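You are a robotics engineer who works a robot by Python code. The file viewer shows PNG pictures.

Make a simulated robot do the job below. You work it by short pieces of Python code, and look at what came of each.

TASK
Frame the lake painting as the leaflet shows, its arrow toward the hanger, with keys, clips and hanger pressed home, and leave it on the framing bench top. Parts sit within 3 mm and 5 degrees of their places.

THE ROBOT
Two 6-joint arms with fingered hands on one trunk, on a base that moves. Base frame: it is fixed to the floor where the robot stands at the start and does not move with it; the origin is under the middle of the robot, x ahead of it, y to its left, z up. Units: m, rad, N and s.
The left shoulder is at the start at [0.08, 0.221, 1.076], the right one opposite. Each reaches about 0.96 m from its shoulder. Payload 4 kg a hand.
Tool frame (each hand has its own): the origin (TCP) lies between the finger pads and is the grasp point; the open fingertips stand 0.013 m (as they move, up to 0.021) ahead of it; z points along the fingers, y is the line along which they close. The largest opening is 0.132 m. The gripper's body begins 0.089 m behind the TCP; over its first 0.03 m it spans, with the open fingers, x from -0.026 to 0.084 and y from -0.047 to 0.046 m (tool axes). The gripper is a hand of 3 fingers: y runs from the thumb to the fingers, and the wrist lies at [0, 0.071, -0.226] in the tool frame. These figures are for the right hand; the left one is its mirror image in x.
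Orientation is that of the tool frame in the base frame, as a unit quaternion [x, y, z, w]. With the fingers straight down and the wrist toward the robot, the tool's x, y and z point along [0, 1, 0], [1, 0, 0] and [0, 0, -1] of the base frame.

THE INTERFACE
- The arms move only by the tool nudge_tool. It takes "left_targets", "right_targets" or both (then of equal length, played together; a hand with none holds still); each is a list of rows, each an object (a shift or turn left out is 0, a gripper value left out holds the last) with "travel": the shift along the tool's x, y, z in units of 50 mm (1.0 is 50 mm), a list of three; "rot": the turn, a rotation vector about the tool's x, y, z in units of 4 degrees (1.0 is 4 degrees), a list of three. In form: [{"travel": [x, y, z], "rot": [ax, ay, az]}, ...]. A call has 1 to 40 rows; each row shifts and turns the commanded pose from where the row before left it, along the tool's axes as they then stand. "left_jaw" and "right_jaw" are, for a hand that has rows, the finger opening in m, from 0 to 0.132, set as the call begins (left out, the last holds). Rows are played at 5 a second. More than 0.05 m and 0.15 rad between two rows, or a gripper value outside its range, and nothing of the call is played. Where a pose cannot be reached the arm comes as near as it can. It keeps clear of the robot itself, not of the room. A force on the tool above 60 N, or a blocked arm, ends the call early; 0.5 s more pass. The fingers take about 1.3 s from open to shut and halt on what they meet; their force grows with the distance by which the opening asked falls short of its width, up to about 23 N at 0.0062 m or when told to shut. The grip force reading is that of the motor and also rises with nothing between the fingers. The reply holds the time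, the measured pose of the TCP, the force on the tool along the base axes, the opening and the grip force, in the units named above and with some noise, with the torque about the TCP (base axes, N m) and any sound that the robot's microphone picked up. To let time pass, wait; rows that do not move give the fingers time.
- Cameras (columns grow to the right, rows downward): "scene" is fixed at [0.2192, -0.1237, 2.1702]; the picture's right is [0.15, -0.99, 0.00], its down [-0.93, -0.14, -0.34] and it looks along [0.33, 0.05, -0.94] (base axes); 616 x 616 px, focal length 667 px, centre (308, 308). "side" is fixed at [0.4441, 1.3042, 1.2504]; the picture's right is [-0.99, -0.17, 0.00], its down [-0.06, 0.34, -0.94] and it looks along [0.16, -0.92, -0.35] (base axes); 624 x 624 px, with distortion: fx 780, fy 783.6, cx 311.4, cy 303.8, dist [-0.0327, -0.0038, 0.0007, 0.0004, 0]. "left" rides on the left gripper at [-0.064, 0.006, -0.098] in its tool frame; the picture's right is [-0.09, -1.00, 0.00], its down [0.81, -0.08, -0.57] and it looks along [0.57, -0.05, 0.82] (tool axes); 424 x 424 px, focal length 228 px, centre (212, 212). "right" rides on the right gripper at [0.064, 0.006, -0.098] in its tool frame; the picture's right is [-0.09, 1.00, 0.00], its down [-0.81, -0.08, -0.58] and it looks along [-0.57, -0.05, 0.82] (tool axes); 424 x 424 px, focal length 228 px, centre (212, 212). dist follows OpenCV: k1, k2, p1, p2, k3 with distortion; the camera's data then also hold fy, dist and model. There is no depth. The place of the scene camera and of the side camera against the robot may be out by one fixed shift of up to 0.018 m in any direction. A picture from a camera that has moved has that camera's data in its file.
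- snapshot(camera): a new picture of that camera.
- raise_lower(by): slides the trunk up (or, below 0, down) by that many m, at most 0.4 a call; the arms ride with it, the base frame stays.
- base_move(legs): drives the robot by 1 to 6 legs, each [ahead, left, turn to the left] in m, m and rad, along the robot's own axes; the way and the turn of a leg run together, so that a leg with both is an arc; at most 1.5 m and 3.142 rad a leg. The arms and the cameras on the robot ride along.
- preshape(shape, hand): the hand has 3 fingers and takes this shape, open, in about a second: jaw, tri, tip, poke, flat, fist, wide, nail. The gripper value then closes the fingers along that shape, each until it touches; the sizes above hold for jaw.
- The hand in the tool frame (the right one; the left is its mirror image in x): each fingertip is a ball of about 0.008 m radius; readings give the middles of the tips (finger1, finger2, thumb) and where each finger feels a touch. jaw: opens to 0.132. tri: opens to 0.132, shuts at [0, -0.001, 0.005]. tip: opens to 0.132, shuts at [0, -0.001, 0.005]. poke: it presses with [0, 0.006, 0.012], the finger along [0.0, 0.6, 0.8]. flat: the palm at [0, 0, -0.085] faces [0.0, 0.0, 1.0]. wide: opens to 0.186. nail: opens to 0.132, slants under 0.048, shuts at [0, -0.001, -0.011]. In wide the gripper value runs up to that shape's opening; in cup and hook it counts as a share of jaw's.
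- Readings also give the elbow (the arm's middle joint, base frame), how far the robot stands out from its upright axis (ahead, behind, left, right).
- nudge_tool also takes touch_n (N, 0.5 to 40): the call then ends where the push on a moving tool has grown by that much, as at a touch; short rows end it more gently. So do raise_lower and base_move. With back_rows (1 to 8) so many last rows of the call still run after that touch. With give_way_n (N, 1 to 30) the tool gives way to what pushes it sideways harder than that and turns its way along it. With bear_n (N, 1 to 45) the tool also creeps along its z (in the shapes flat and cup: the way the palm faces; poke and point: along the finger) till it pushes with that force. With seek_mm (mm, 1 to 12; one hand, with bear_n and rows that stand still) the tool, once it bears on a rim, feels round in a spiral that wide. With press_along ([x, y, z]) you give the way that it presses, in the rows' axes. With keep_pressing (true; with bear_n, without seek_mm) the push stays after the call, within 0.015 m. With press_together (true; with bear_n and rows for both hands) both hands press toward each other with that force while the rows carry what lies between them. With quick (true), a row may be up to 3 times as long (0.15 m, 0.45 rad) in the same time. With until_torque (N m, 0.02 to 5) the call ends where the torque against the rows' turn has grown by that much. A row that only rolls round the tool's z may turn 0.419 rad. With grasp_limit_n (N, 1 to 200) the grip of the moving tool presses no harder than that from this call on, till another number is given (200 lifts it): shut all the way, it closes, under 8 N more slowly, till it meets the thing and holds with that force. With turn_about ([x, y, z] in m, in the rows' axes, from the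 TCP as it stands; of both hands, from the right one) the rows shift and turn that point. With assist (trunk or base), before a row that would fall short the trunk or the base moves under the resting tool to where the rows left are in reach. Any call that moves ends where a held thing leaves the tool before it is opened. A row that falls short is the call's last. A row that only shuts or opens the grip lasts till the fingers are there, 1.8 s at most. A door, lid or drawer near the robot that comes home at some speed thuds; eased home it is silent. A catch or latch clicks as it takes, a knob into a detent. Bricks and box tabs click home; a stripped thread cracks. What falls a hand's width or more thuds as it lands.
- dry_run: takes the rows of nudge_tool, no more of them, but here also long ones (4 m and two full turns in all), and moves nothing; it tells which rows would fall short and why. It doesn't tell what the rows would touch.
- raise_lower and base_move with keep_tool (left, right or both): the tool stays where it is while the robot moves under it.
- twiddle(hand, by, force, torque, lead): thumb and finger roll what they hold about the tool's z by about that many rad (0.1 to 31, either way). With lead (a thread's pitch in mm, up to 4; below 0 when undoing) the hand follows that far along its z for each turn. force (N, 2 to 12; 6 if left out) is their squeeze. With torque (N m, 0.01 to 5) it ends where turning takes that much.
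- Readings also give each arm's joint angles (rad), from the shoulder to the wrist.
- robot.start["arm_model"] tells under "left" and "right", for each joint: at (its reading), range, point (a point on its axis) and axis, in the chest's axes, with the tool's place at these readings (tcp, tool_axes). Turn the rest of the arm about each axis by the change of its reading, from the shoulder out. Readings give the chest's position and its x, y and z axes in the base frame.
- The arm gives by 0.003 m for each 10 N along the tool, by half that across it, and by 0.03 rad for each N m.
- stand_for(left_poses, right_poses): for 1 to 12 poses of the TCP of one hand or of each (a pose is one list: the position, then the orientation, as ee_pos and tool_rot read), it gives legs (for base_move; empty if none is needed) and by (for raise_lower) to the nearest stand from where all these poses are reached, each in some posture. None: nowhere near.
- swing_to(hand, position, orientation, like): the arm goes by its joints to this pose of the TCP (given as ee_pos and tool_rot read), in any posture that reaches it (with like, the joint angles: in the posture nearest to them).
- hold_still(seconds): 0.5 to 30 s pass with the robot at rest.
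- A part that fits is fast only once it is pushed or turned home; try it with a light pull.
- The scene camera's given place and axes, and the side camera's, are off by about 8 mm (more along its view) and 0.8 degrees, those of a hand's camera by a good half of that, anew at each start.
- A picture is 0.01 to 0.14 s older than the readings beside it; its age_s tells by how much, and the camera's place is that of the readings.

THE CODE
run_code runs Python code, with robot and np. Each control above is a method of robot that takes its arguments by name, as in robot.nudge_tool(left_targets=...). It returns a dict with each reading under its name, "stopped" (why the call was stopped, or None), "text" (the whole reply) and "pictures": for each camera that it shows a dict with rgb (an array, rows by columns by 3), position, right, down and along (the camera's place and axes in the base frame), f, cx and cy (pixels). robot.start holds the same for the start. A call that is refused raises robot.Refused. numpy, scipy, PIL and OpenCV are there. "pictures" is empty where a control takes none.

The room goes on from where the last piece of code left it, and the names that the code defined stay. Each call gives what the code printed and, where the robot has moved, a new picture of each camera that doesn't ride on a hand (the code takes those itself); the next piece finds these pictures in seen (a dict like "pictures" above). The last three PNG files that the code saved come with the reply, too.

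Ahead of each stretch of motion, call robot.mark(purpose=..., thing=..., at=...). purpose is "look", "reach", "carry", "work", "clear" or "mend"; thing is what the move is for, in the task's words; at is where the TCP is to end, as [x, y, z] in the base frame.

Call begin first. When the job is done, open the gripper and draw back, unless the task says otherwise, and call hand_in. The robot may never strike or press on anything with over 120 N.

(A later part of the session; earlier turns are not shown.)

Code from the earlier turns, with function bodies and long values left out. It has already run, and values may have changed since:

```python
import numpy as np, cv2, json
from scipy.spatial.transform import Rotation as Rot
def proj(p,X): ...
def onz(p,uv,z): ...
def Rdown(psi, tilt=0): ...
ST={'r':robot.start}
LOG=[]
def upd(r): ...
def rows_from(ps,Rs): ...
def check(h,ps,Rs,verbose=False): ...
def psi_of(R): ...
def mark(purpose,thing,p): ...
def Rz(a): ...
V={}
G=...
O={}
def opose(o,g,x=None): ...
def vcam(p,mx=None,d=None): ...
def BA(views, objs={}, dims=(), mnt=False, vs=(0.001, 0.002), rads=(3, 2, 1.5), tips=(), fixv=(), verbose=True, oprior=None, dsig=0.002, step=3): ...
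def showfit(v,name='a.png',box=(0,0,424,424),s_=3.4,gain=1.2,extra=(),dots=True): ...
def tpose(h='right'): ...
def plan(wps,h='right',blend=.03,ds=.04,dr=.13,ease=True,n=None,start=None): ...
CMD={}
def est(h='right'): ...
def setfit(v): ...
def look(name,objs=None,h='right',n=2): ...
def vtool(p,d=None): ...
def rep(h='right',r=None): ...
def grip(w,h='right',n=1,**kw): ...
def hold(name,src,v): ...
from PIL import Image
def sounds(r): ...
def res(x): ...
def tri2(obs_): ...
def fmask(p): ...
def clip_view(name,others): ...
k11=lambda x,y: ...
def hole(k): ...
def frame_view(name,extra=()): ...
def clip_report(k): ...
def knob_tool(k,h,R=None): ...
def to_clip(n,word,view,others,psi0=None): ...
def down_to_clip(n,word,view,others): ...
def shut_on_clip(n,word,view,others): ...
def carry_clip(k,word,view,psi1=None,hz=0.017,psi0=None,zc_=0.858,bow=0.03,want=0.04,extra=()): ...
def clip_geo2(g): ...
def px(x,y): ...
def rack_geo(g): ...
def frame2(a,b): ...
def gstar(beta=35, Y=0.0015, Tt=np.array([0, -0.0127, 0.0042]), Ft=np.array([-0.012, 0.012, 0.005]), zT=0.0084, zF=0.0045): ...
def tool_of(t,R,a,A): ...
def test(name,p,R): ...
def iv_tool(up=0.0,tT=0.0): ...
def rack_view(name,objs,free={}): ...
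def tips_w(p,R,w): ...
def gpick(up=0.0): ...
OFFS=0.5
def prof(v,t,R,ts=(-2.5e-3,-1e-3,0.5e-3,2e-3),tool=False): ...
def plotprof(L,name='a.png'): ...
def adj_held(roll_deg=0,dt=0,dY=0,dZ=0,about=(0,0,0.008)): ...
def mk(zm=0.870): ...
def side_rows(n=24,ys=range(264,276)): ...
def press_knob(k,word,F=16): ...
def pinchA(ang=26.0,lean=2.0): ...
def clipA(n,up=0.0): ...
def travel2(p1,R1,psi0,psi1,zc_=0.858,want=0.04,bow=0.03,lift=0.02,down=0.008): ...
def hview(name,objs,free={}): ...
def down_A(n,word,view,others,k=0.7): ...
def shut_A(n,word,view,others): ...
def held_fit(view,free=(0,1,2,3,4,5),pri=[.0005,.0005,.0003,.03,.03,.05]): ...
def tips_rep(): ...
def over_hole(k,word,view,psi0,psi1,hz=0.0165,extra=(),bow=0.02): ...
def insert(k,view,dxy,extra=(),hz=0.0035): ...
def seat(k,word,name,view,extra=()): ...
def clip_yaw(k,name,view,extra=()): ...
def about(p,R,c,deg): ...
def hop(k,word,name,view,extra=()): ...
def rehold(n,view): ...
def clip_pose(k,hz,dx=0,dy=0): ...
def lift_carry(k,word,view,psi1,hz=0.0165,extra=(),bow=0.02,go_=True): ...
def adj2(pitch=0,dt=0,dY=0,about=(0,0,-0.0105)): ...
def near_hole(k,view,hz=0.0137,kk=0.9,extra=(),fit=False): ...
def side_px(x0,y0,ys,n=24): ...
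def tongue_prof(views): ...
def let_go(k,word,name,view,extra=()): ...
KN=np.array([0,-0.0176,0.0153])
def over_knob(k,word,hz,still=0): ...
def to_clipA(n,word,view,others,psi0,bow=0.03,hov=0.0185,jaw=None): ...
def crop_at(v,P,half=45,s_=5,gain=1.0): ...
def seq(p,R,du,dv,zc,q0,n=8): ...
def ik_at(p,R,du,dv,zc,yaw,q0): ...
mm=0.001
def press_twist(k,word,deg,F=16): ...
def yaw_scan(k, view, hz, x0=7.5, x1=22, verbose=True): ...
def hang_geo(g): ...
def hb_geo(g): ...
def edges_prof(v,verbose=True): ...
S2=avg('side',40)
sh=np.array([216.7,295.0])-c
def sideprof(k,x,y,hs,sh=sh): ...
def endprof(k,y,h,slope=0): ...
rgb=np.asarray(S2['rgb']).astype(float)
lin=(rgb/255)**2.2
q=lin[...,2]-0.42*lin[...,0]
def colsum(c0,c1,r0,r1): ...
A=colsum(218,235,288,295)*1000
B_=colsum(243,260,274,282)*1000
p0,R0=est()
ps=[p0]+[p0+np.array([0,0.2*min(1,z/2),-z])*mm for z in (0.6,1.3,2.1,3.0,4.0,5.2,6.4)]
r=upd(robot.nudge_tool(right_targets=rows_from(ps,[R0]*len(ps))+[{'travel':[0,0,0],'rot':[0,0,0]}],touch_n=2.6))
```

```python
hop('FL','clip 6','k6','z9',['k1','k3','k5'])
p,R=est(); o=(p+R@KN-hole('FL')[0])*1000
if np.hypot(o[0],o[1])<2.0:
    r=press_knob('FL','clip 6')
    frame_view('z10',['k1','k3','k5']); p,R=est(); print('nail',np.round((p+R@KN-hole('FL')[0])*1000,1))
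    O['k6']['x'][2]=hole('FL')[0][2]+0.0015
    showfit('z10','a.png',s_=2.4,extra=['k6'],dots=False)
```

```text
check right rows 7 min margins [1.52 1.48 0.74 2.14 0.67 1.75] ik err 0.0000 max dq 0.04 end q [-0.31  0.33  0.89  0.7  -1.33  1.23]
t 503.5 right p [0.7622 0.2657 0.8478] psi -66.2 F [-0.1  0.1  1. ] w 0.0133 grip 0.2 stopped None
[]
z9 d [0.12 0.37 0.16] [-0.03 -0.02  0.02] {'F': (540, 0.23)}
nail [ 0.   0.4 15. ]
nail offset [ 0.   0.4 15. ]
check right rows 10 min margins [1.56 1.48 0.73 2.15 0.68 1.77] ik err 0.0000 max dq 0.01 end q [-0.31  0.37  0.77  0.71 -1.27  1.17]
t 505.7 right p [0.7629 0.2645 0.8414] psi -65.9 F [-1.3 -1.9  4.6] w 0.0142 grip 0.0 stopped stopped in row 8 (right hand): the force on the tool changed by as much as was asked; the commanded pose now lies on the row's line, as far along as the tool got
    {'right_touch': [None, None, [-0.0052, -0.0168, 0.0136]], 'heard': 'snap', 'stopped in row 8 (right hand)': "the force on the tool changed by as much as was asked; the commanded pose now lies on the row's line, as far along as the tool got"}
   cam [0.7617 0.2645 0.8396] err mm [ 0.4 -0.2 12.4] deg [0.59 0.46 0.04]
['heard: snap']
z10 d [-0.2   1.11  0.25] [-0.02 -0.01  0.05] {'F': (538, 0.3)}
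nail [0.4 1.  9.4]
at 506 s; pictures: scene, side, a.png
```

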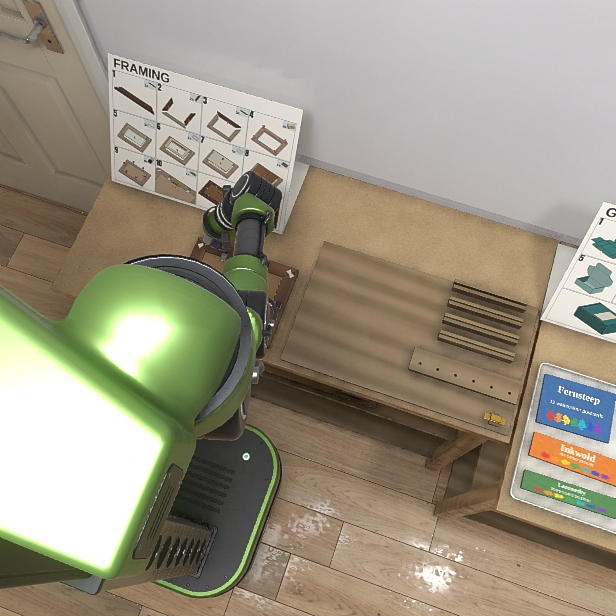

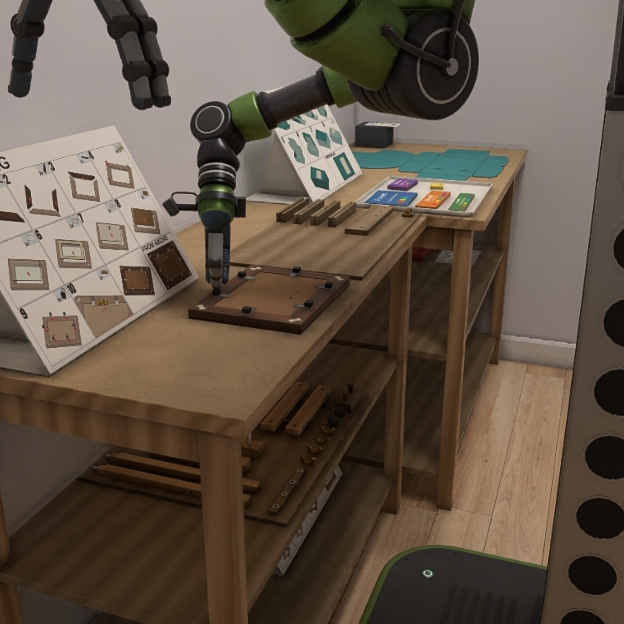

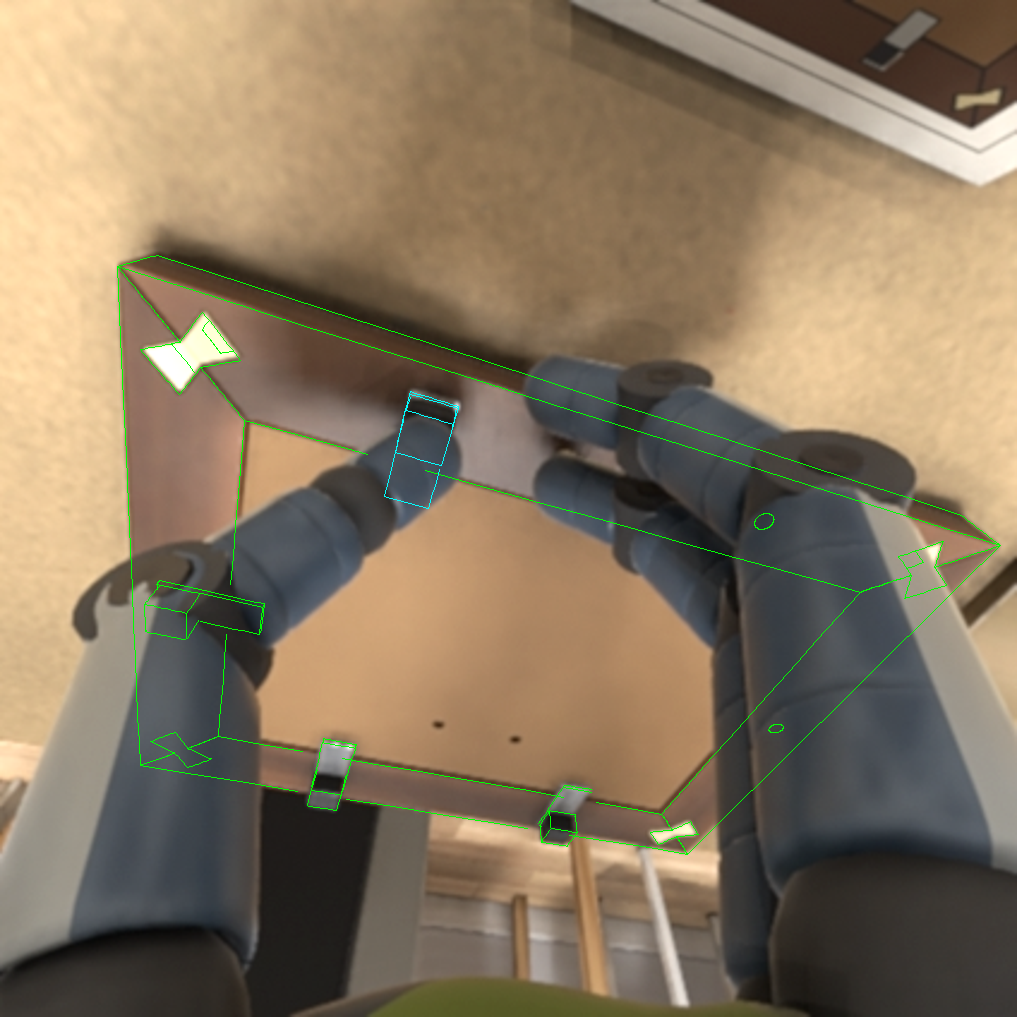

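```python
def hole_px(v,P,rad=7):
    p=V[v]; cm=vcam(p); c=np.ravel(proj(cm,np.array(P)[None]))
    if (c<9).any() or (c>414).any(): return None
    x,y=int(round(c[0])),int(round(c[1])); 
    if fmask(p)[y-rad:y+rad+1,x-rad:x+rad+1].any(): return None
    im=np.asarray(p['rgb']).astype(float)[y-rad:y+rad+1,x-rad:x+rad+1,0]
    bg=np.median(np.r_[im[0],im[-1],im[:,0],im[:,-1]]); d=np.clip(bg-im,0,None)
    if d.max()<25: return None
    w_=np.clip((d-0.2*d.max())/(0.35*d.max()),0,1); yy,xx=np.mgrid[y-rad:y+rad+1,x-rad:x+rad+1]
    return np.array([(w_*xx).sum(),(w_*yy).sum()])/w_.sum()+OFFS, w_.sum()
print(OFFS)
cand=[v for v in V if 'F' in V[v]['objs'] and (v[0] in 'uvwxyz' or v=='b10')]
res={0:[],1:[]}
for i,dv_ in enumerate((-0.015,0.015)):
    P=np.array([0.638,0.2326+dv_,0.815])
    for v in cand:
        h=hole_px(v,P)
        if h is None: continue
        X=onz(vcam(V[v]),h[0],0.815); dist=np.linalg.norm(X-vcam(V[v])['position'])
        res[i].append((v,h[0])); print(i,v,np.round(X[:2]*1000,2),'dist %.3f'%dist,'psi',round(psi_of(vtool(V[v])[1])),'area %.1f'%h[1])
    print('tri',np.round(tri2(res[i])*1000,2))
```

```text
0.5
Traceback (most recent call last):
  File "code355", line 12, in <module>
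    cand=[v for v in V if 'F' in V[v]['objs'] and (v[0] in 'uvwxyz' or v=='b10')]
                                 ~~~~^^^^^^^^
KeyError: 'objs'
at 506 s; pictures: none, as the robot has not moved
```

```python
cand=[v for v in V if 'F' in V[v].get('objs',[]) and 'd' in V[v] and (v[0] in 'uvwxyz' or v=='b10') and v!='z5b']
res={0:[],1:[]}
for i,dv_ in enumerate((-0.015,0.015)):
    P=np.array([0.638,0.2326+dv_,0.815])
    for v in cand:
        h=hole_px(v,P)
        if h is None: continue
        X=onz(vcam(V[v]),h[0],0.815); dist=np.linalg.norm(X-vcam(V[v])['position'])
        res[i].append((v,h[0])); print(i,v,np.round(X[:2]*1000,2),'dist %.3f'%dist,'psi',round(psi_of(vtool(V[v])[1])),'area %.1f'%h[1])
    print('tri',np.round(tri2(res[i])*1000,2))
```

```text
0 b10 [639.33 218.08] dist 0.135 psi -180 area 28.0
0 u5 [638.39 217.55] dist 0.138 psi 0 area 65.8
0 u6 [638.56 217.87] dist 0.132 psi 0 area 67.6
0 u7 [638.6  218.69] dist 0.124 psi 0 area 75.2
0 u8 [638.63 217.87] dist 0.129 psi 0 area 68.5
0 u9 [638.61 217.92] dist 0.126 psi 0 area 73.8
0 v18 [638.66 218.87] dist 0.157 psi -79 area 45.2
0 v19 [638.37 218.7 ] dist 0.150 psi -79 area 55.9
0 v21 [636.66 219.42] dist 0.184 psi -55 area 37.7
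0 w4 [638.35 217.57] dist 0.171 psi 119 area 27.8
0 w5 [638.33 218.39] dist 0.167 psi 119 area 25.6
0 w6 [638.23 218.37] dist 0.159 psi 119 area 32.0
0 w7 [638.27 218.23] dist 0.176 psi 119 area 28.0
0 w7b [638.27 218.23] dist 0.176 psi 119 area 27.9
0 w8 [638.26 218.5 ] dist 0.160 psi 119 area 31.4
0 w9 [638.35 218.42] dist 0.159 psi 119 area 30.9
0 w14 [638.3  218.21] dist 0.179 psi 111 area 26.5
0 w15 [638.28 218.15] dist 0.176 psi 111 area 25.6
0 x4 [639.49 218.62] dist 0.215 psi -64 area 14.9
0 x5 [640.79 220.1 ] dist 0.212 psi -64 area 18.5
0 x7 [640.04 219.2 ] dist 0.213 psi -64 area 15.7
0 x9 [637.13 219.49] dist 0.210 psi -64 area 21.7
0 x10 [638.75 218.02] dist 0.208 psi -64 area 15.1
0 y3 [638.53 217.56] dist 0.159 psi 24 area 30.1
0 y5 [637.32 219.59] dist 0.217 psi 24 area 14.4
0 y6 [635.45 216.02] dist 0.218 psi 24 area 28.2
0 y7 [637.3  217.62] dist 0.216 psi 24 area 16.4
0 y8 [638.37 218.74] dist 0.218 psi 24 area 12.0
0 y10 [635.52 217.19] dist 0.213 psi 24 area 27.3
0 y11 [638.42 218.55] dist 0.212 psi 24 area 12.8
0 z3 [638.59 218.2 ] dist 0.231 psi -66 area 10.6
0 z4 [638.53 218.23] dist 0.231 psi -66 area 10.3
0 z5 [638.43 218.15] dist 0.229 psi -66 area 10.9
0 z6 [638.77 218.48] dist 0.225 psi -66 area 10.7
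0 z7 [638.86 218.25] dist 0.225 psi -66 area 11.1
0 z8 [638.88 218.2 ] dist 0.225 psi -66 area 10.9
0 z9 [638.78 218.1 ] dist 0.227 psi -66 area 10.3
0 z10 [638.37 218.11] dist 0.225 psi -66 area 10.3
tri [638.22 218.34 815.05]
1 b10 [639.03 247.7 ] dist 0.147 psi -180 area 30.5
1 u5 [638.61 247.44] dist 0.136 psi 0 area 101.7
1 u6 [638.69 247.85] dist 0.130 psi 0 area 111.2
1 u7 [638.67 248.48] dist 0.121 psi 0 area 90.7
1 u8 [638.74 247.97] dist 0.127 psi 0 area 111.1
1 u9 [638.81 247.92] dist 0.124 psi 0 area 120.1
1 y3 [638.65 247.67] dist 0.148 psi 24 area 48.0
1 z3 [638.59 248.16] dist 0.222 psi -66 area 12.2
1 z4 [638.56 248.21] dist 0.222 psi -66 area 11.2
1 z5 [638.57 248.13] dist 0.220 psi -66 area 11.8
1 z6 [638.97 248.43] dist 0.215 psi -66 area 11.8
1 z7 [638.83 248.16] dist 0.215 psi -66 area 12.8
1 z8 [638.83 248.1 ] dist 0.215 psi -66 area 13.0
1 z9 [639.03 248.03] dist 0.221 psi -66 area 11.2
1 z10 [638.44 248.06] dist 0.218 psi -66 area 11.1
tri [638.71 248.02 814.97]
at 506 s; pictures: none, as the robot has not moved
```

```python
vv=['y0','y1','z0','z1','u0','u1','u4','v0','v1','v3','v13','v14','v16','p1','t1']
for v in vv:
    V['H'+v]=dict(V[v]); V['H'+v]['d']=V[v].get('d',np.zeros(6)).copy(); V['H'+v]['objs']=['hn','hb','blk']+(['rk','rk2'] if v[0] in 'yzv' else []); V['H'+v]['tight']=True; V['H'+v].pop('vs',None)
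hv=['H'+v for v in vv]
BA(hv,{'hn':[0,1,5],'hb':[0,1,5]},dims=('hw','hL','gw','gl','gh','zh','zq','qx','qy'),vs=(0.001,0.0005),step=1.5,rads=(2,1.5,1.2))
ims=[]
for v in ['Hp1','Hu1','Hv1','Hv14','Hv16','Hz1']:
    c=np.ravel(proj(vcam(V[v]),np.array([0.5926,-0.372,0.817])[None])).round().astype(int); h=25 if v!='Hz1' else 56
    showfit(v,'c.png',box=(c[0]-h,c[1]-h,c[0]+h,c[1]+h),s_=450/(2*h),gain=1.1,dots=True); ims.append(Image.open('c.png').copy())
M=Image.new('RGB',(1350,900))
for i,im_ in enumerate(ims): M.paste(im_,((i%3)*450,(i//3)*450))
M.save('c.png')
ims=[crop_at(v,[0.6386,0.2329+d,0.815],half=14,s_=16) for v,d in (('u9',0.015),('u9',-0.015),('y3',0.015))]
M=Image.new('RGB',(1344,448))
for i,im_ in enumerate(ims): M.paste(im_,(i*448,0))
M.save('b.png')
```

```text
{'hw': '6.72+-0.01', 'hL': '21.81+-0.03', 'gw': '6.02+-0.05', 'gl': '9.56+-0.02', 'gh': '7.51+-0.09', 'zh': '814.93+-0.08', 'zq': '812.98+-0.09', 'qx': '12.01+-0.02', 'qy': '9.48+-0.03'}
hn [ 592.7  -372.24    0.  ] [0.   0.   0.28] +- [0.03 0.04 0.82]
hb [ 592.28 -372.18    0.  ] [0.  0.  0.5] +- [0.03 0.04 2.19]
Hy0 d [-0.65 -2.99 -0.81] [ 0.04 -0.04 -0.06] {'hn': (140, 0.11), 'hb': (78, 0.12), 'blk': (211, 0.25), 'rk': (214, 0.08), 'rk2': (240, 0.22)}
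Hy1 d [-0.31 -1.09 -1.71] [ 0.07  0.04 -0.14] {'hn': (165, 0.08), 'hb': (93, 0.13), 'blk': (208, 0.25), 'rk': (220, 0.12), 'rk2': (249, 0.23)}
Hz0 d [-0.18 -0.81 -1.32] [ 0.03  0.02 -0.08] {'hn': (137, 0.11), 'hb': (62, 0.13), 'blk': (95, 0.33), 'rk': (154, 0.08), 'rk2': (174, 0.21)}
Hz1 d [-0.53 -0.43 -1.45] [ 0.04 -0.   -0.07] {'hn': (147, 0.11), 'hb': (67, 0.15), 'blk': (102, 0.33), 'rk': (151, 0.08), 'rk2': (172, 0.22)}
Hu0 d [ 0.22 -0.56 -2.34] [ 0.02 -0.01 -0.08] {'hn': (41, 0.3), 'hb': (18, 0.21), 'blk': (308, 0.16)}
Hu1 d [-0.17 -0.36 -1.13] [ 0.01 -0.01 -0.07] {'hn': (47, 0.29), 'hb': (20, 0.31), 'blk': (307, 0.15)}
Hu4 d [-0.36 -0.22 -1.11] [ 0.    0.   -0.07] {'hn': (43, 0.22), 'hb': (19, 0.35), 'blk': (285, 0.14)}
Hv0 d [-1.41 -1.19 -0.45] [ 0.07 -0.06 -0.11] {'hn': (45, 0.43), 'hb': (24, 0.25), 'blk': (280, 0.35), 'rk': (197, 0.15), 'rk2': (198, 0.17)}
Hv1 d [ 0.68 -0.58 -1.24] [ 0.03  0.01 -0.1 ] {'hn': (50, 0.16), 'hb': (37, 0.26), 'blk': (291, 0.26), 'rk': (202, 0.24), 'rk2': (111, 0.19)}
Hv3 d [ 0.18  0.51 -0.35] [ 0.07 -0.01 -0.13] {'hn': (48, 0.19), 'hb': (22, 0.35), 'blk': (185, 0.28), 'rk': (122, 0.12), 'rk2': (308, 0.12)}
Hv13 d [ 0.61 -0.73 -0.64] [ 0.01 -0.01 -0.11] {'hn': (32, 0.39), 'hb': (19, 0.19), 'blk': (364, 0.15), 'rk': (152, 0.21), 'rk2': (51, 0.47)}
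Hv14 d [-0.38 -0.53 -0.38] [ 0.02  0.06 -0.06] {'hn': (33, 0.39), 'hb': (22, 0.35), 'blk': (336, 0.07), 'rk': (128, 0.3), 'rk2': (58, 0.36)}
Hv16 d [-0.36 -0.21 -0.07] [-0.01  0.   -0.04] {'hn': (28, 0.37), 'hb': (18, 0.09), 'blk': (368, 0.12), 'rk': (119, 0.35), 'rk2': (74, 0.36)}
Hp1 d [-0.02 -0.51 -0.04] [-0.02  0.   -0.05] {'hn': (48, 0.14), 'hb': (11, 0.2), 'blk': (161, 0.26)}
Ht1 d [ 1.51 -0.47 -0.17] [-0.02 -0.   -0.03] {'hn': (52, 0.23), 'hb': (24, 0.12), 'blk': (112, 0.13)}
at 506 s; pictures: c.png, b.png
```

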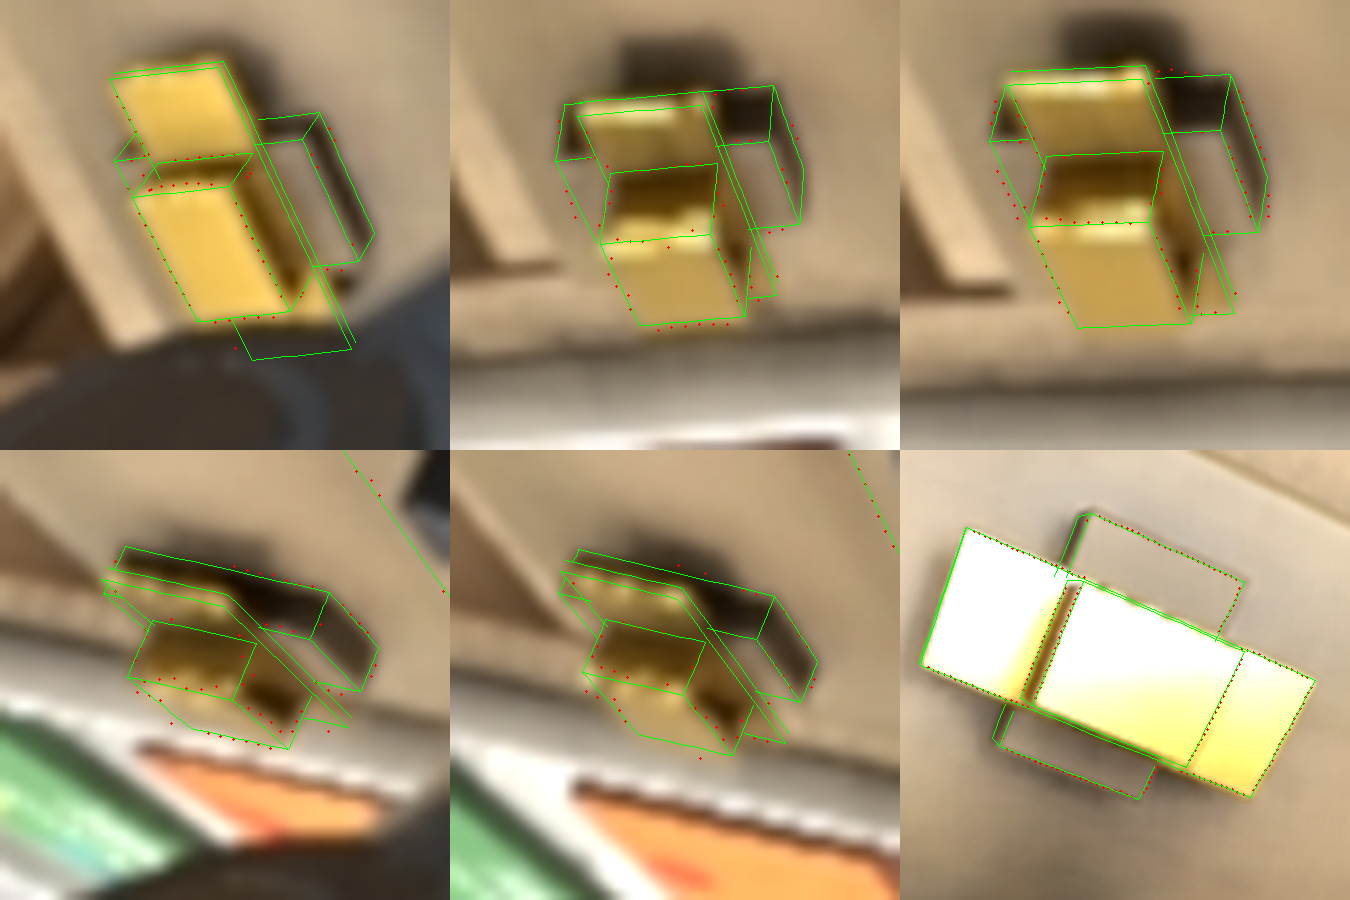

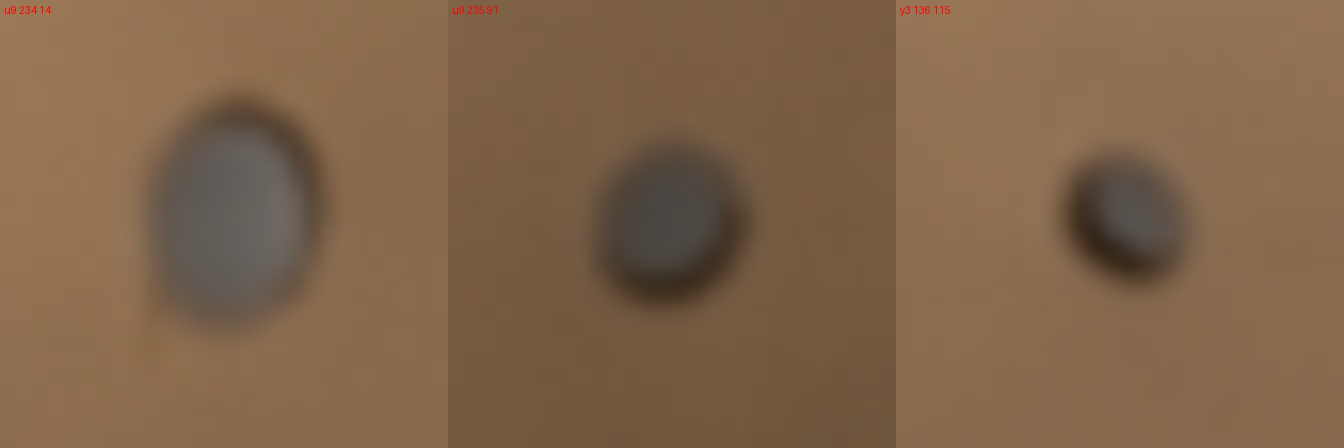

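```python
def hang_grasp(up=0.0):
    t,R=opose(O['hn'],G); return np.array([t[0],t[1],t[2]+0.0118+up]),Rz(np.degrees(O['hn']['x'][5]))@Rdown(180,0)
p,R=hang_grasp(0.029); p=p+np.array([0,0.002,0])
p0,R0=est(); w=travel2(p,R,-66,-180.0,bow=0.0,zc_=0.867,lift=0.026)
st=(p0+np.array([0,0,0.012]),R0)
ps,Rs=plan(w,'right',0.012,0.04,0.14,start=st); ps=[p0]+list(ps); Rs=[R0]+list(Rs)
m,e=check('right',ps,Rs,verbose=True); assert m>0 and e<0.002
```

```text
extra lean 0 margins [0.56 0.57 0.6  0.63 0.67 0.76 0.76]
[0.7619 0.2656 0.8404] [-0.3047  0.3488  0.8344  0.7127 -1.3149  1.2008] 0.0
[0.7619 0.2656 0.8524] [-0.3047  0.3251  0.9095  0.7046 -1.354   1.2353] 0.0
[0.7592 0.2555 0.8666] [-0.2859  0.2884  1.0087  0.6944 -1.4113  1.2831] 0.0
[0.7493 0.2184 0.867 ] [-0.2126  0.2318  1.0904  0.687  -1.451   1.3248] 0.0
[0.7394 0.1812 0.867 ] [-0.1296  0.156   1.1917  0.6915 -1.4452  1.3727] 0.0
[0.7295 0.1441 0.867 ] [-0.0396  0.093   1.2708  0.6948 -1.4359  1.4096] 0.0
[0.7197 0.1069 0.867 ] [ 0.0569  0.0418  1.3317  0.6973 -1.4255  1.4375] 0.0
[0.7098 0.0698 0.867 ] [ 0.159   0.0022  1.3768  0.6993 -1.4153  1.4583] 0.0
[0.6999 0.0326 0.867 ] [ 0.2651 -0.0259  1.4077  0.7009 -1.4056  1.4744] 0.0
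[ 0.69   -0.0045  0.867 ] [ 0.3731 -0.0428  1.4256  0.7025 -1.3957  1.4879] 0.0
[ 0.6801 -0.0417  0.867 ] [ 0.4806 -0.0484  1.4315  0.704  -1.3848  1.5013] 0.0
[ 0.6702 -0.0788  0.867 ] [ 0.585  -0.0434  1.426   0.7056 -1.3714  1.5165] 0.0
[ 0.6603 -0.116   0.867 ] [ 0.6843 -0.0282  1.4096  0.7072 -1.354   1.5351] 0.0
[ 0.6505 -0.1531  0.867 ] [ 0.7766 -0.0038  1.3826  0.7088 -1.3312  1.5583] 0.0
[ 0.6406 -0.1903  0.867 ] [ 0.8609  0.0292  1.3452  0.7103 -1.3018  1.5863] 0.0
[ 0.6307 -0.2274  0.867 ] [ 0.9368  0.07    1.2972  0.7113 -1.2648  1.6193] 0.0
[ 0.6208 -0.2646  0.867 ] [ 1.0042  0.1184  1.2379  0.7119 -1.2196  1.6565] 0.0
[ 0.6109 -0.3017  0.867 ] [ 1.0635  0.1742  1.1661  0.7121 -1.1655  1.697 ] 0.0
[ 0.6011 -0.3388  0.8664] [ 1.1165  0.2425  1.0714  0.7155 -1.1107  1.7219] 0.0
[ 0.5942 -0.3647  0.8638] [ 1.1524  0.3101  0.9662  0.7297 -1.0882  1.6864] 0.0
[ 0.5927 -0.3702  0.8557] [ 1.1598  0.3385  0.8979  0.7444 -1.0598  1.6544] 0.0
check right rows 20 min margins [0.71 1.1  0.8  2.12 0.56 1.28] ik err 0.0000 max dq 0.11 end q [ 1.16  0.34  0.9   0.74 -1.06  1.65]
at 506 s; pictures: none, as the robot has not moved
```

```python
mark('reach','hanger',hang_grasp(0)[0])
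r=upd(robot.nudge_tool(right_targets=rows_from(ps,Rs)+[{'travel':[0,0,0],'rot':[0,0,0]}]*2)); rep(); print(tpose('right')[0],ps[-1],sounds(r))
look('A0',['blk','rk','rk2','hn','hb'],n=4); V['A0']['tight']=True
BA(['A0'],{},vs=(0.002,0.0005),step=1.5,rads=(6,4,3,2,1.5)); setfit('A0')
showfit('A0','a.png',box=(140,100,300,260),s_=6,gain=1.0); showfit('A0','b.png',s_=2.2,gain=1.0)
p1,R1=est(); print('offset to grasp',np.round((hang_grasp(0)[0]-p1)*1000,1))
```

```text
t 510.6 right p [ 0.5872 -0.3706  0.8585] psi 180.0 F [ 0.1  0.1 -0.1] w 0.0146 grip 0.0 stopped None
[ 0.5862 -0.3722  0.8585] [ 0.5927 -0.3702  0.8557] []
A0 d [-0.09 -0.83 -0.79] [ 0.04 -0.01 -0.14] {'blk': (369, 0.2), 'rk': (114, 0.11), 'rk2': (45, 0.28), 'hn': (73, 0.17), 'hb': (42, 0.44)}
offset to grasp [  6.2   0.3 -30.9]
at 511 s; pictures: scene, side, a.png, b.png
```

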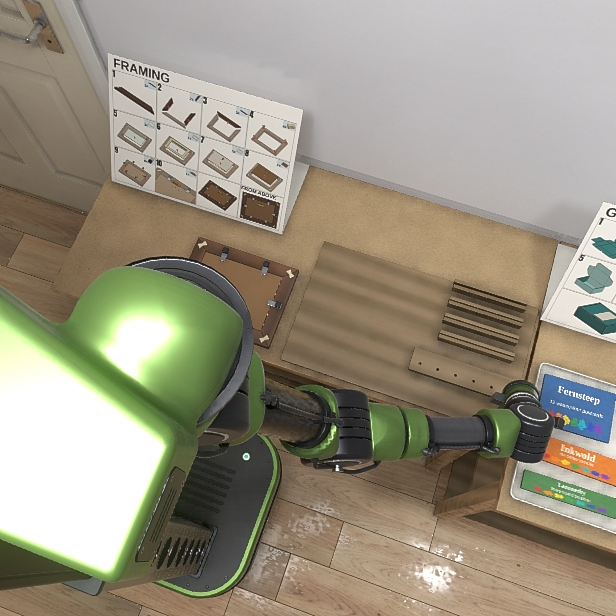

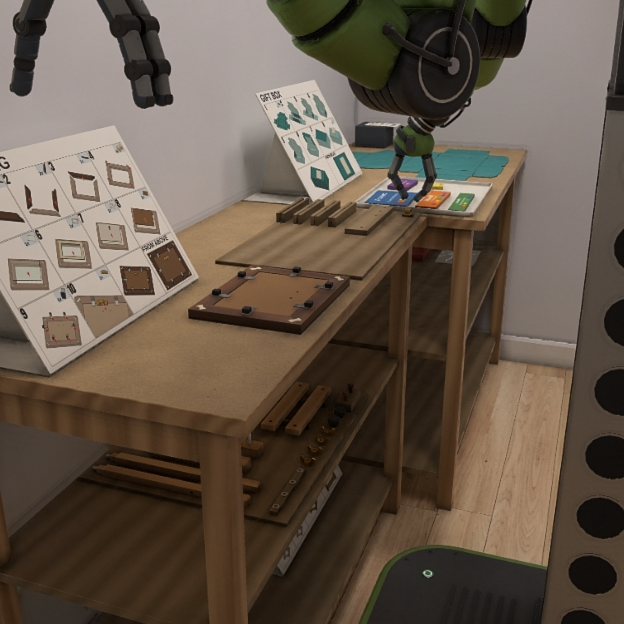

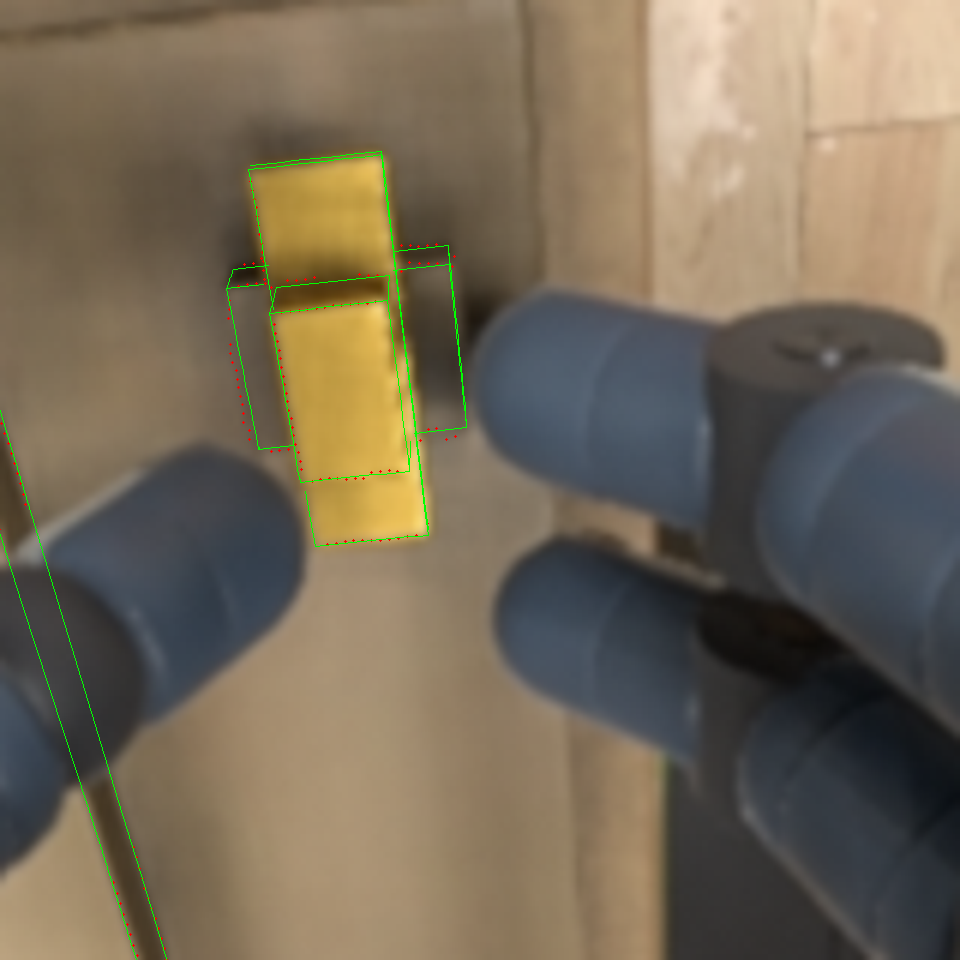

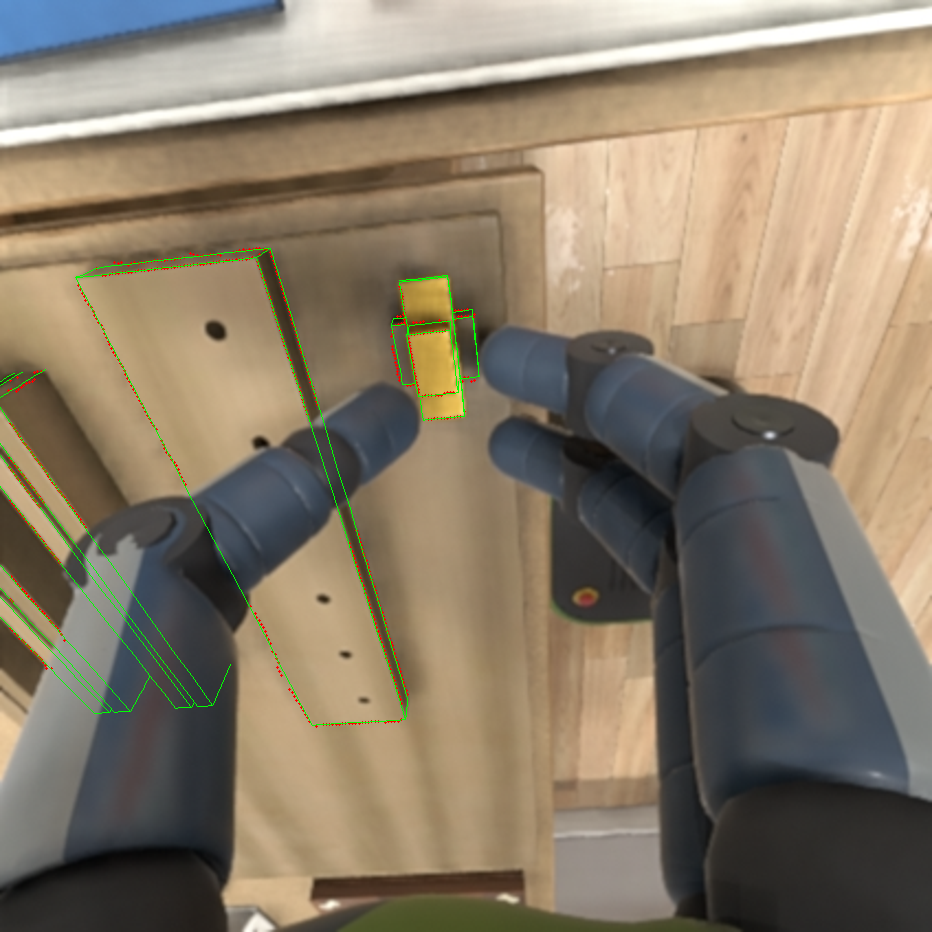

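```python
p0,R0=est(); pt,Rt=hang_grasp(0); off=(p0-pt)*0.06; off[2]=0
ps=[p0]; Rs=[R0]
for a,z in ((0.35,0.028),(0.75,0.024),(1,0.0195),(1,0.015),(1,0.0105),(1,0.0065),(1,0.0035),(1,0.0015),(1,0.0007)):
    q=p0+(pt+off-p0)*a; q[2]=pt[2]+z; ps.append(q); Rs.append(Rt)
m,e=check('right',ps,Rs); assert m>0 and e<0.002
r=upd(robot.nudge_tool(right_targets=rows_from(ps,Rs)+[{'travel':[0,0,0],'rot':[0,0,0]}],right_jaw=0.020,touch_n=2.5))
if not r['stopped']: CMD[('right',len(LOG))]=(ps[-1],Rs[-1])
rep(); print(r['right_fingertips'])
hview('A1',['blk','rk','rk2','hn','hb'])
showfit('A1','a.png',box=(140,120,300,280),s_=6,gain=1.0)
p1,R1=est(); print('offset to grasp',np.round((hang_grasp(0)[0]-p1)*1000,1),np.round(np.degrees(Rot.from_matrix(Rt@R1.T).as_rotvec()),2))
```

```text
check right rows 9 min margins [0.7  1.47 0.66 2.06 0.94 1.34] ik err 0.0000 max dq 0.03 end q [ 1.16  0.41  0.7   0.8  -0.96  1.54]
t 513.3 right p [ 0.5955 -0.3705  0.8277] psi -179.7 F [ 1.1 -0.1 -0.4] w 0.0201 grip 0.0 stopped None
[[0.0121, 0.0179, 0.0052], [-0.0121, 0.0168, 0.0047], [0.0004, -0.0192, 0.0044]]
A1 d [ 1.01  0.38 -0.71] [-0.01 -0.04 -0.06] {'blk': (394, 0.17), 'rk': (60, 0.17), 'rk2': (10, 0.28), 'hn': (98, 0.25), 'hb': (34, 0.2)}
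offset to grasp [-1.6 -0.9 -0.1] [0.12 0.19 0.01]
at 513 s; pictures: scene, side, a.png
```

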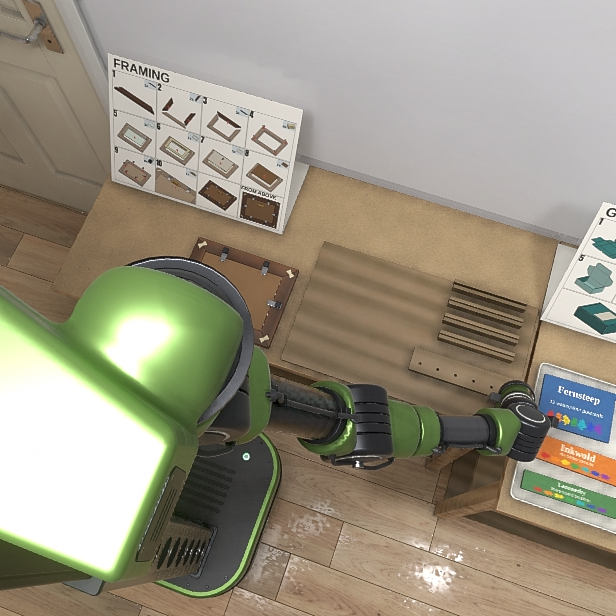

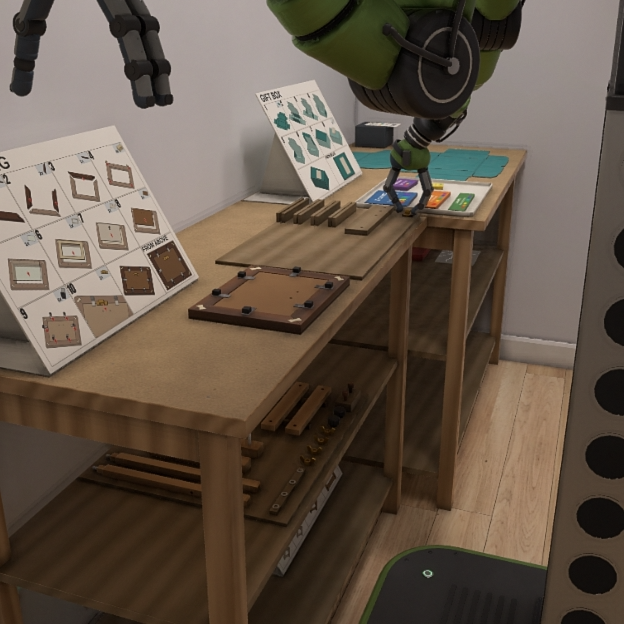

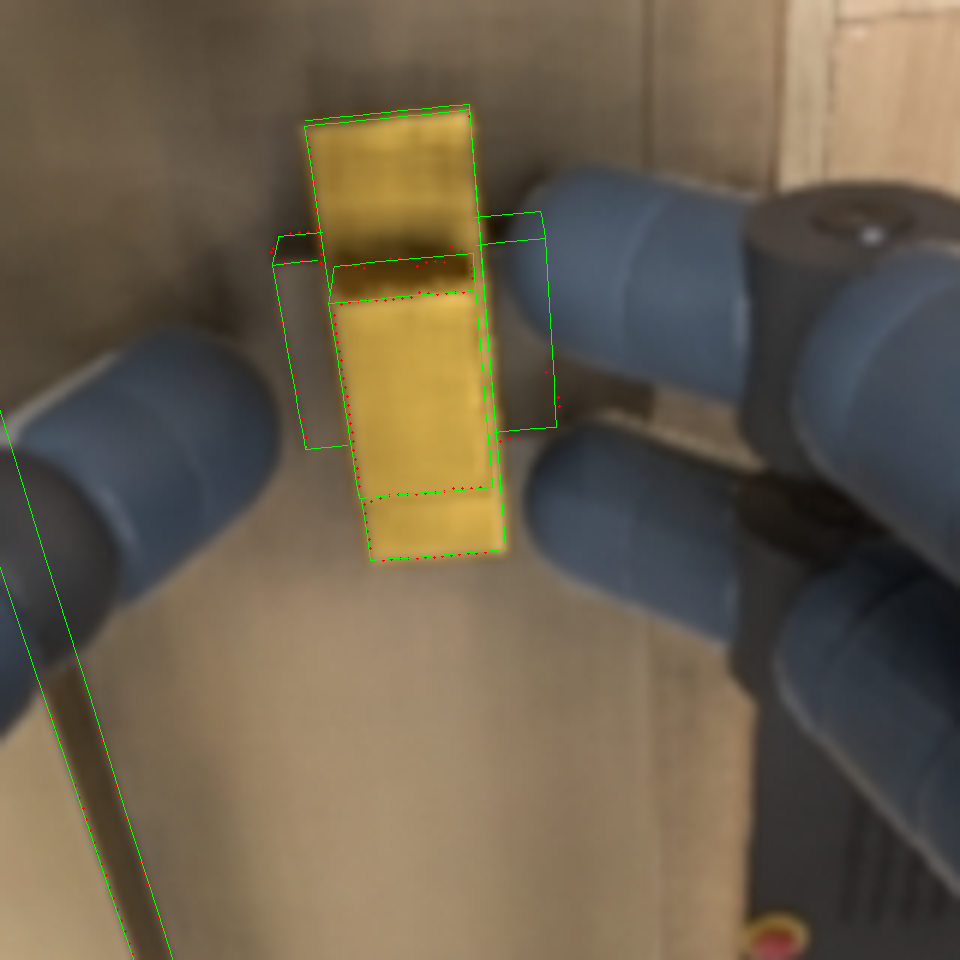

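```python
hv2=['Hy0','Hy1','Hz0','Hz1','A0','A1','Hv1','Hu1']
BA(hv2,{'hn':[0,1,5],'hb':[0,1,5]},dims=('hw','hL','gw','gl','gh','zh','zq'),vs=(0.001,0.0005),step=1.5,rads=(1.5,1.2)); setfit('A1')
p1,R1=est(); print('offset to grasp',np.round((hang_grasp(0)[0]-p1)*1000,1))
t,R=opose(O['hn'],G); print('tips in hanger frame',np.round((p1+np.array(ST['r']['right_fingertips'])@R1.T-t)@R*1000,1).tolist())
showfit('A1','a.png',box=(170,130,250,220),s_=11,gain=1.0)
```

```text
{'hw': '6.73+-0.01', 'hL': '21.83+-0.03', 'gw': '5.81+-0.05', 'gl': '9.56+-0.02', 'gh': '7.58+-0.11', 'zh': '814.90+-0.10', 'zq': '812.96+-0.10'}
hn [ 592.63 -372.21    0.  ] [0.   0.   0.29] +- [0.03 0.03 0.8 ]
hb [ 592.21 -372.17    0.  ] [0.   0.   0.49] +- [0.03 0.04 2.12]
Hy0 d [-0.7  -2.97 -0.75] [ 0.03 -0.04 -0.07] {'hn': (138, 0.1), 'hb': (78, 0.1), 'blk': (211, 0.25), 'rk': (214, 0.08), 'rk2': (239, 0.22)}
Hy1 d [-0.37 -1.06 -1.65] [ 0.07  0.05 -0.14] {'hn': (164, 0.08), 'hb': (93, 0.12), 'blk': (208, 0.23), 'rk': (221, 0.13), 'rk2': (248, 0.24)}
Hz0 d [-0.23 -0.8  -1.26] [ 0.03  0.03 -0.08] {'hn': (134, 0.09), 'hb': (62, 0.13), 'blk': (94, 0.31), 'rk': (152, 0.09), 'rk2': (174, 0.21)}
Hz1 d [-0.59 -0.42 -1.4 ] [ 0.04 -0.   -0.07] {'hn': (144, 0.1), 'hb': (67, 0.17), 'blk': (102, 0.31), 'rk': (152, 0.08), 'rk2': (172, 0.22)}
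A0 d [-0.15 -0.83 -0.71] [ 0.04  0.   -0.14] {'blk': (358, 0.2), 'rk': (107, 0.1), 'rk2': (45, 0.26), 'hn': (71, 0.1), 'hb': (34, 0.35)}
A1 d [ 0.95  0.38 -0.63] [-0.01 -0.04 -0.06] {'blk': (376, 0.15), 'rk': (59, 0.13), 'rk2': (10, 0.24), 'hn': (96, 0.15), 'hb': (29, 0.19)}
Hv1 d [ 0.68 -0.58 -1.23] [ 0.03  0.   -0.1 ] {'hn': (50, 0.19), 'hb': (38, 0.29), 'blk': (291, 0.25), 'rk': (202, 0.24), 'rk2': (112, 0.19)}
Hu1 d [-0.18 -0.36 -1.13] [ 0.01 -0.01 -0.07] {'hn': (47, 0.41), 'hb': (20, 0.29), 'blk': (307, 0.15)}
offset to grasp [-1.6 -0.9 -0.2]
tips in hanger frame [[-16.3, -11.2, 6.8], [-15.2, 13.0, 7.2], [20.8, 0.4, 7.7]]
at 513 s; pictures: a.png
```

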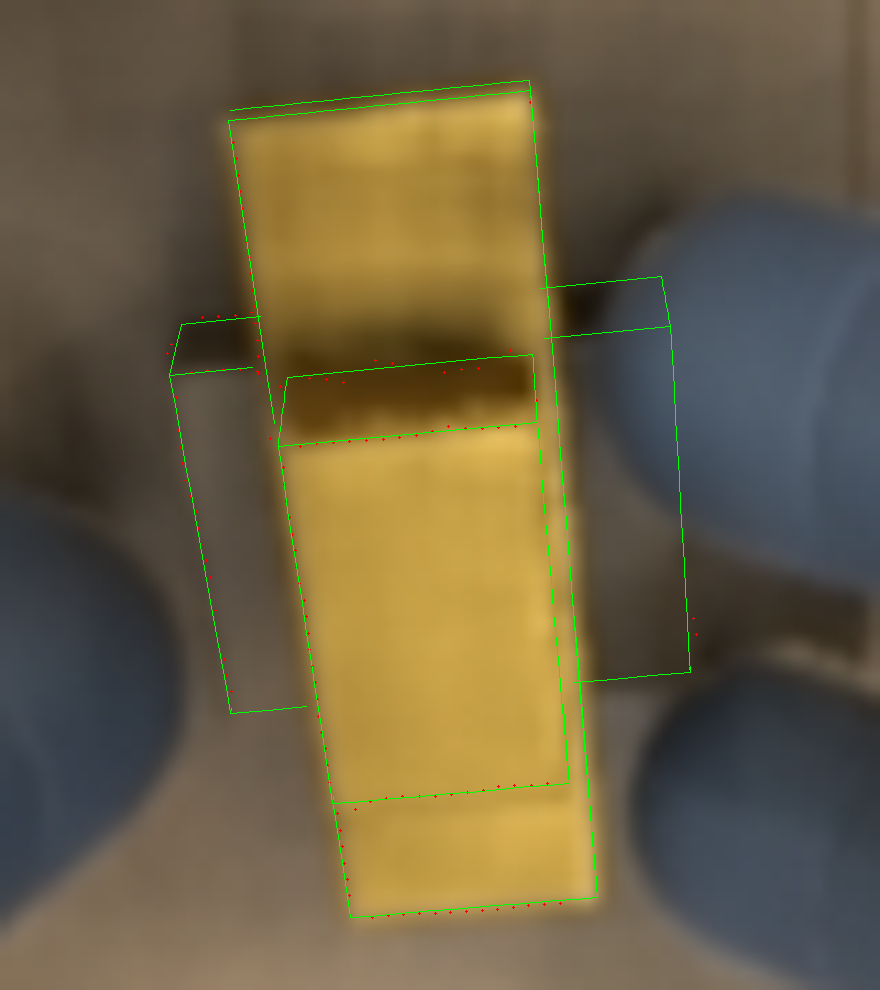

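```python
p0,R0=est(); d=np.array([-0.0014,-0.0008,-0.0005])
rows=[{'travel':list(R0.T@d/0.05),'rot':[0,0,0]}]+[{'travel':[0,0,0],'rot':[0,0,0]}]*5
mark('reach','hanger',p0+d)
r=upd(robot.nudge_tool(right_targets=rows,right_jaw=0.005,grasp_limit_n=5)); CMD[('right',len(LOG))]=(p0+d,R0); rep(); print(r['right_fingertips'])
hview('A2',['blk','rk','rk2','hb']); V['A2']['objs']=['blk','rk','rk2','hb','hn']; x0=O['hn']['x'].copy(); HN0=x0.copy()
BA(['A2'],{'hn':[0,1,2,3,4,5]},vs=(0.001,0.0005),step=1,rads=(3,2,1.5,1.2),oprior={'hn':[.001,.001,.0003,.02,.03,.05]}); setfit('A2')
print('moved',np.round((O['hn']['x']-x0)*[1000,1000,1000,57.3,57.3,57.3],2))
hold('Hh','hn','A2'); t,Rc=opose(O['Hh'],G); print('in hand',np.round(t*1000,2))
def tips_h():
    r=ST['r']; t,Rc=opose(O['Hh'],G)
    print('tips',np.round((np.array(r['right_fingertips'])-t)@Rc*1000,1).tolist(),'touch',[None if x is None else np.round((np.array(x)-t)@Rc*1000,1).tolist() for x in r.get('right_touch') or []])
tips_h(); showfit('A2','a.png',box=(160,125,260,225),s_=10,gain=1.0)
```

```text
t 514.5 right p [ 0.5928 -0.3719  0.8285] psi -179.7 F [-1.3  0.3  0.3] w 0.0099 grip 4.9 stopped None
    {'right_touch': [[0.0092, 0.0104, 0.0097], [-0.0088, 0.0104, 0.0087], [-0.001, -0.0061, 0.0055]]}
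[[0.0118, 0.0145, 0.0051], [-0.0122, 0.014, 0.005], [-0.0009, -0.012, 0.0037]]
A2 d [-0.13  0.24 -0.19] [ 0.   -0.01 -0.11] {'blk': (391, 0.2), 'rk': (63, 0.1), 'rk2': (15, 0.2), 'hb': (34, 0.34)}
hn [ 591.19 -372.14   -0.1 ] [ 0.6  -1.62  1.48] +- [ 0.08  0.17  0.27  4.84 21.87  3.49]
A2 d [-0.11  0.27 -0.2 ] [-0.01 -0.01 -0.12] {'blk': (443, 0.18), 'rk': (90, 0.13), 'rk2': (15, 0.2), 'hb': (16, 0.22), 'hn': (103, 0.09)}
moved [-1.44  0.07 -0.1   0.6  -1.62  1.18]
in hand [-0.09  1.26 12.08]
tips [[-13.3, -11.5, 7.4], [-12.3, 12.5, 7.2], [13.5, 0.6, 8.1]] touch [[-9.3, -9.1, 2.7], [-8.9, 9.0, 3.5], [7.5, 0.8, 6.4]]
at 515 s; pictures: scene, side, a.png
```

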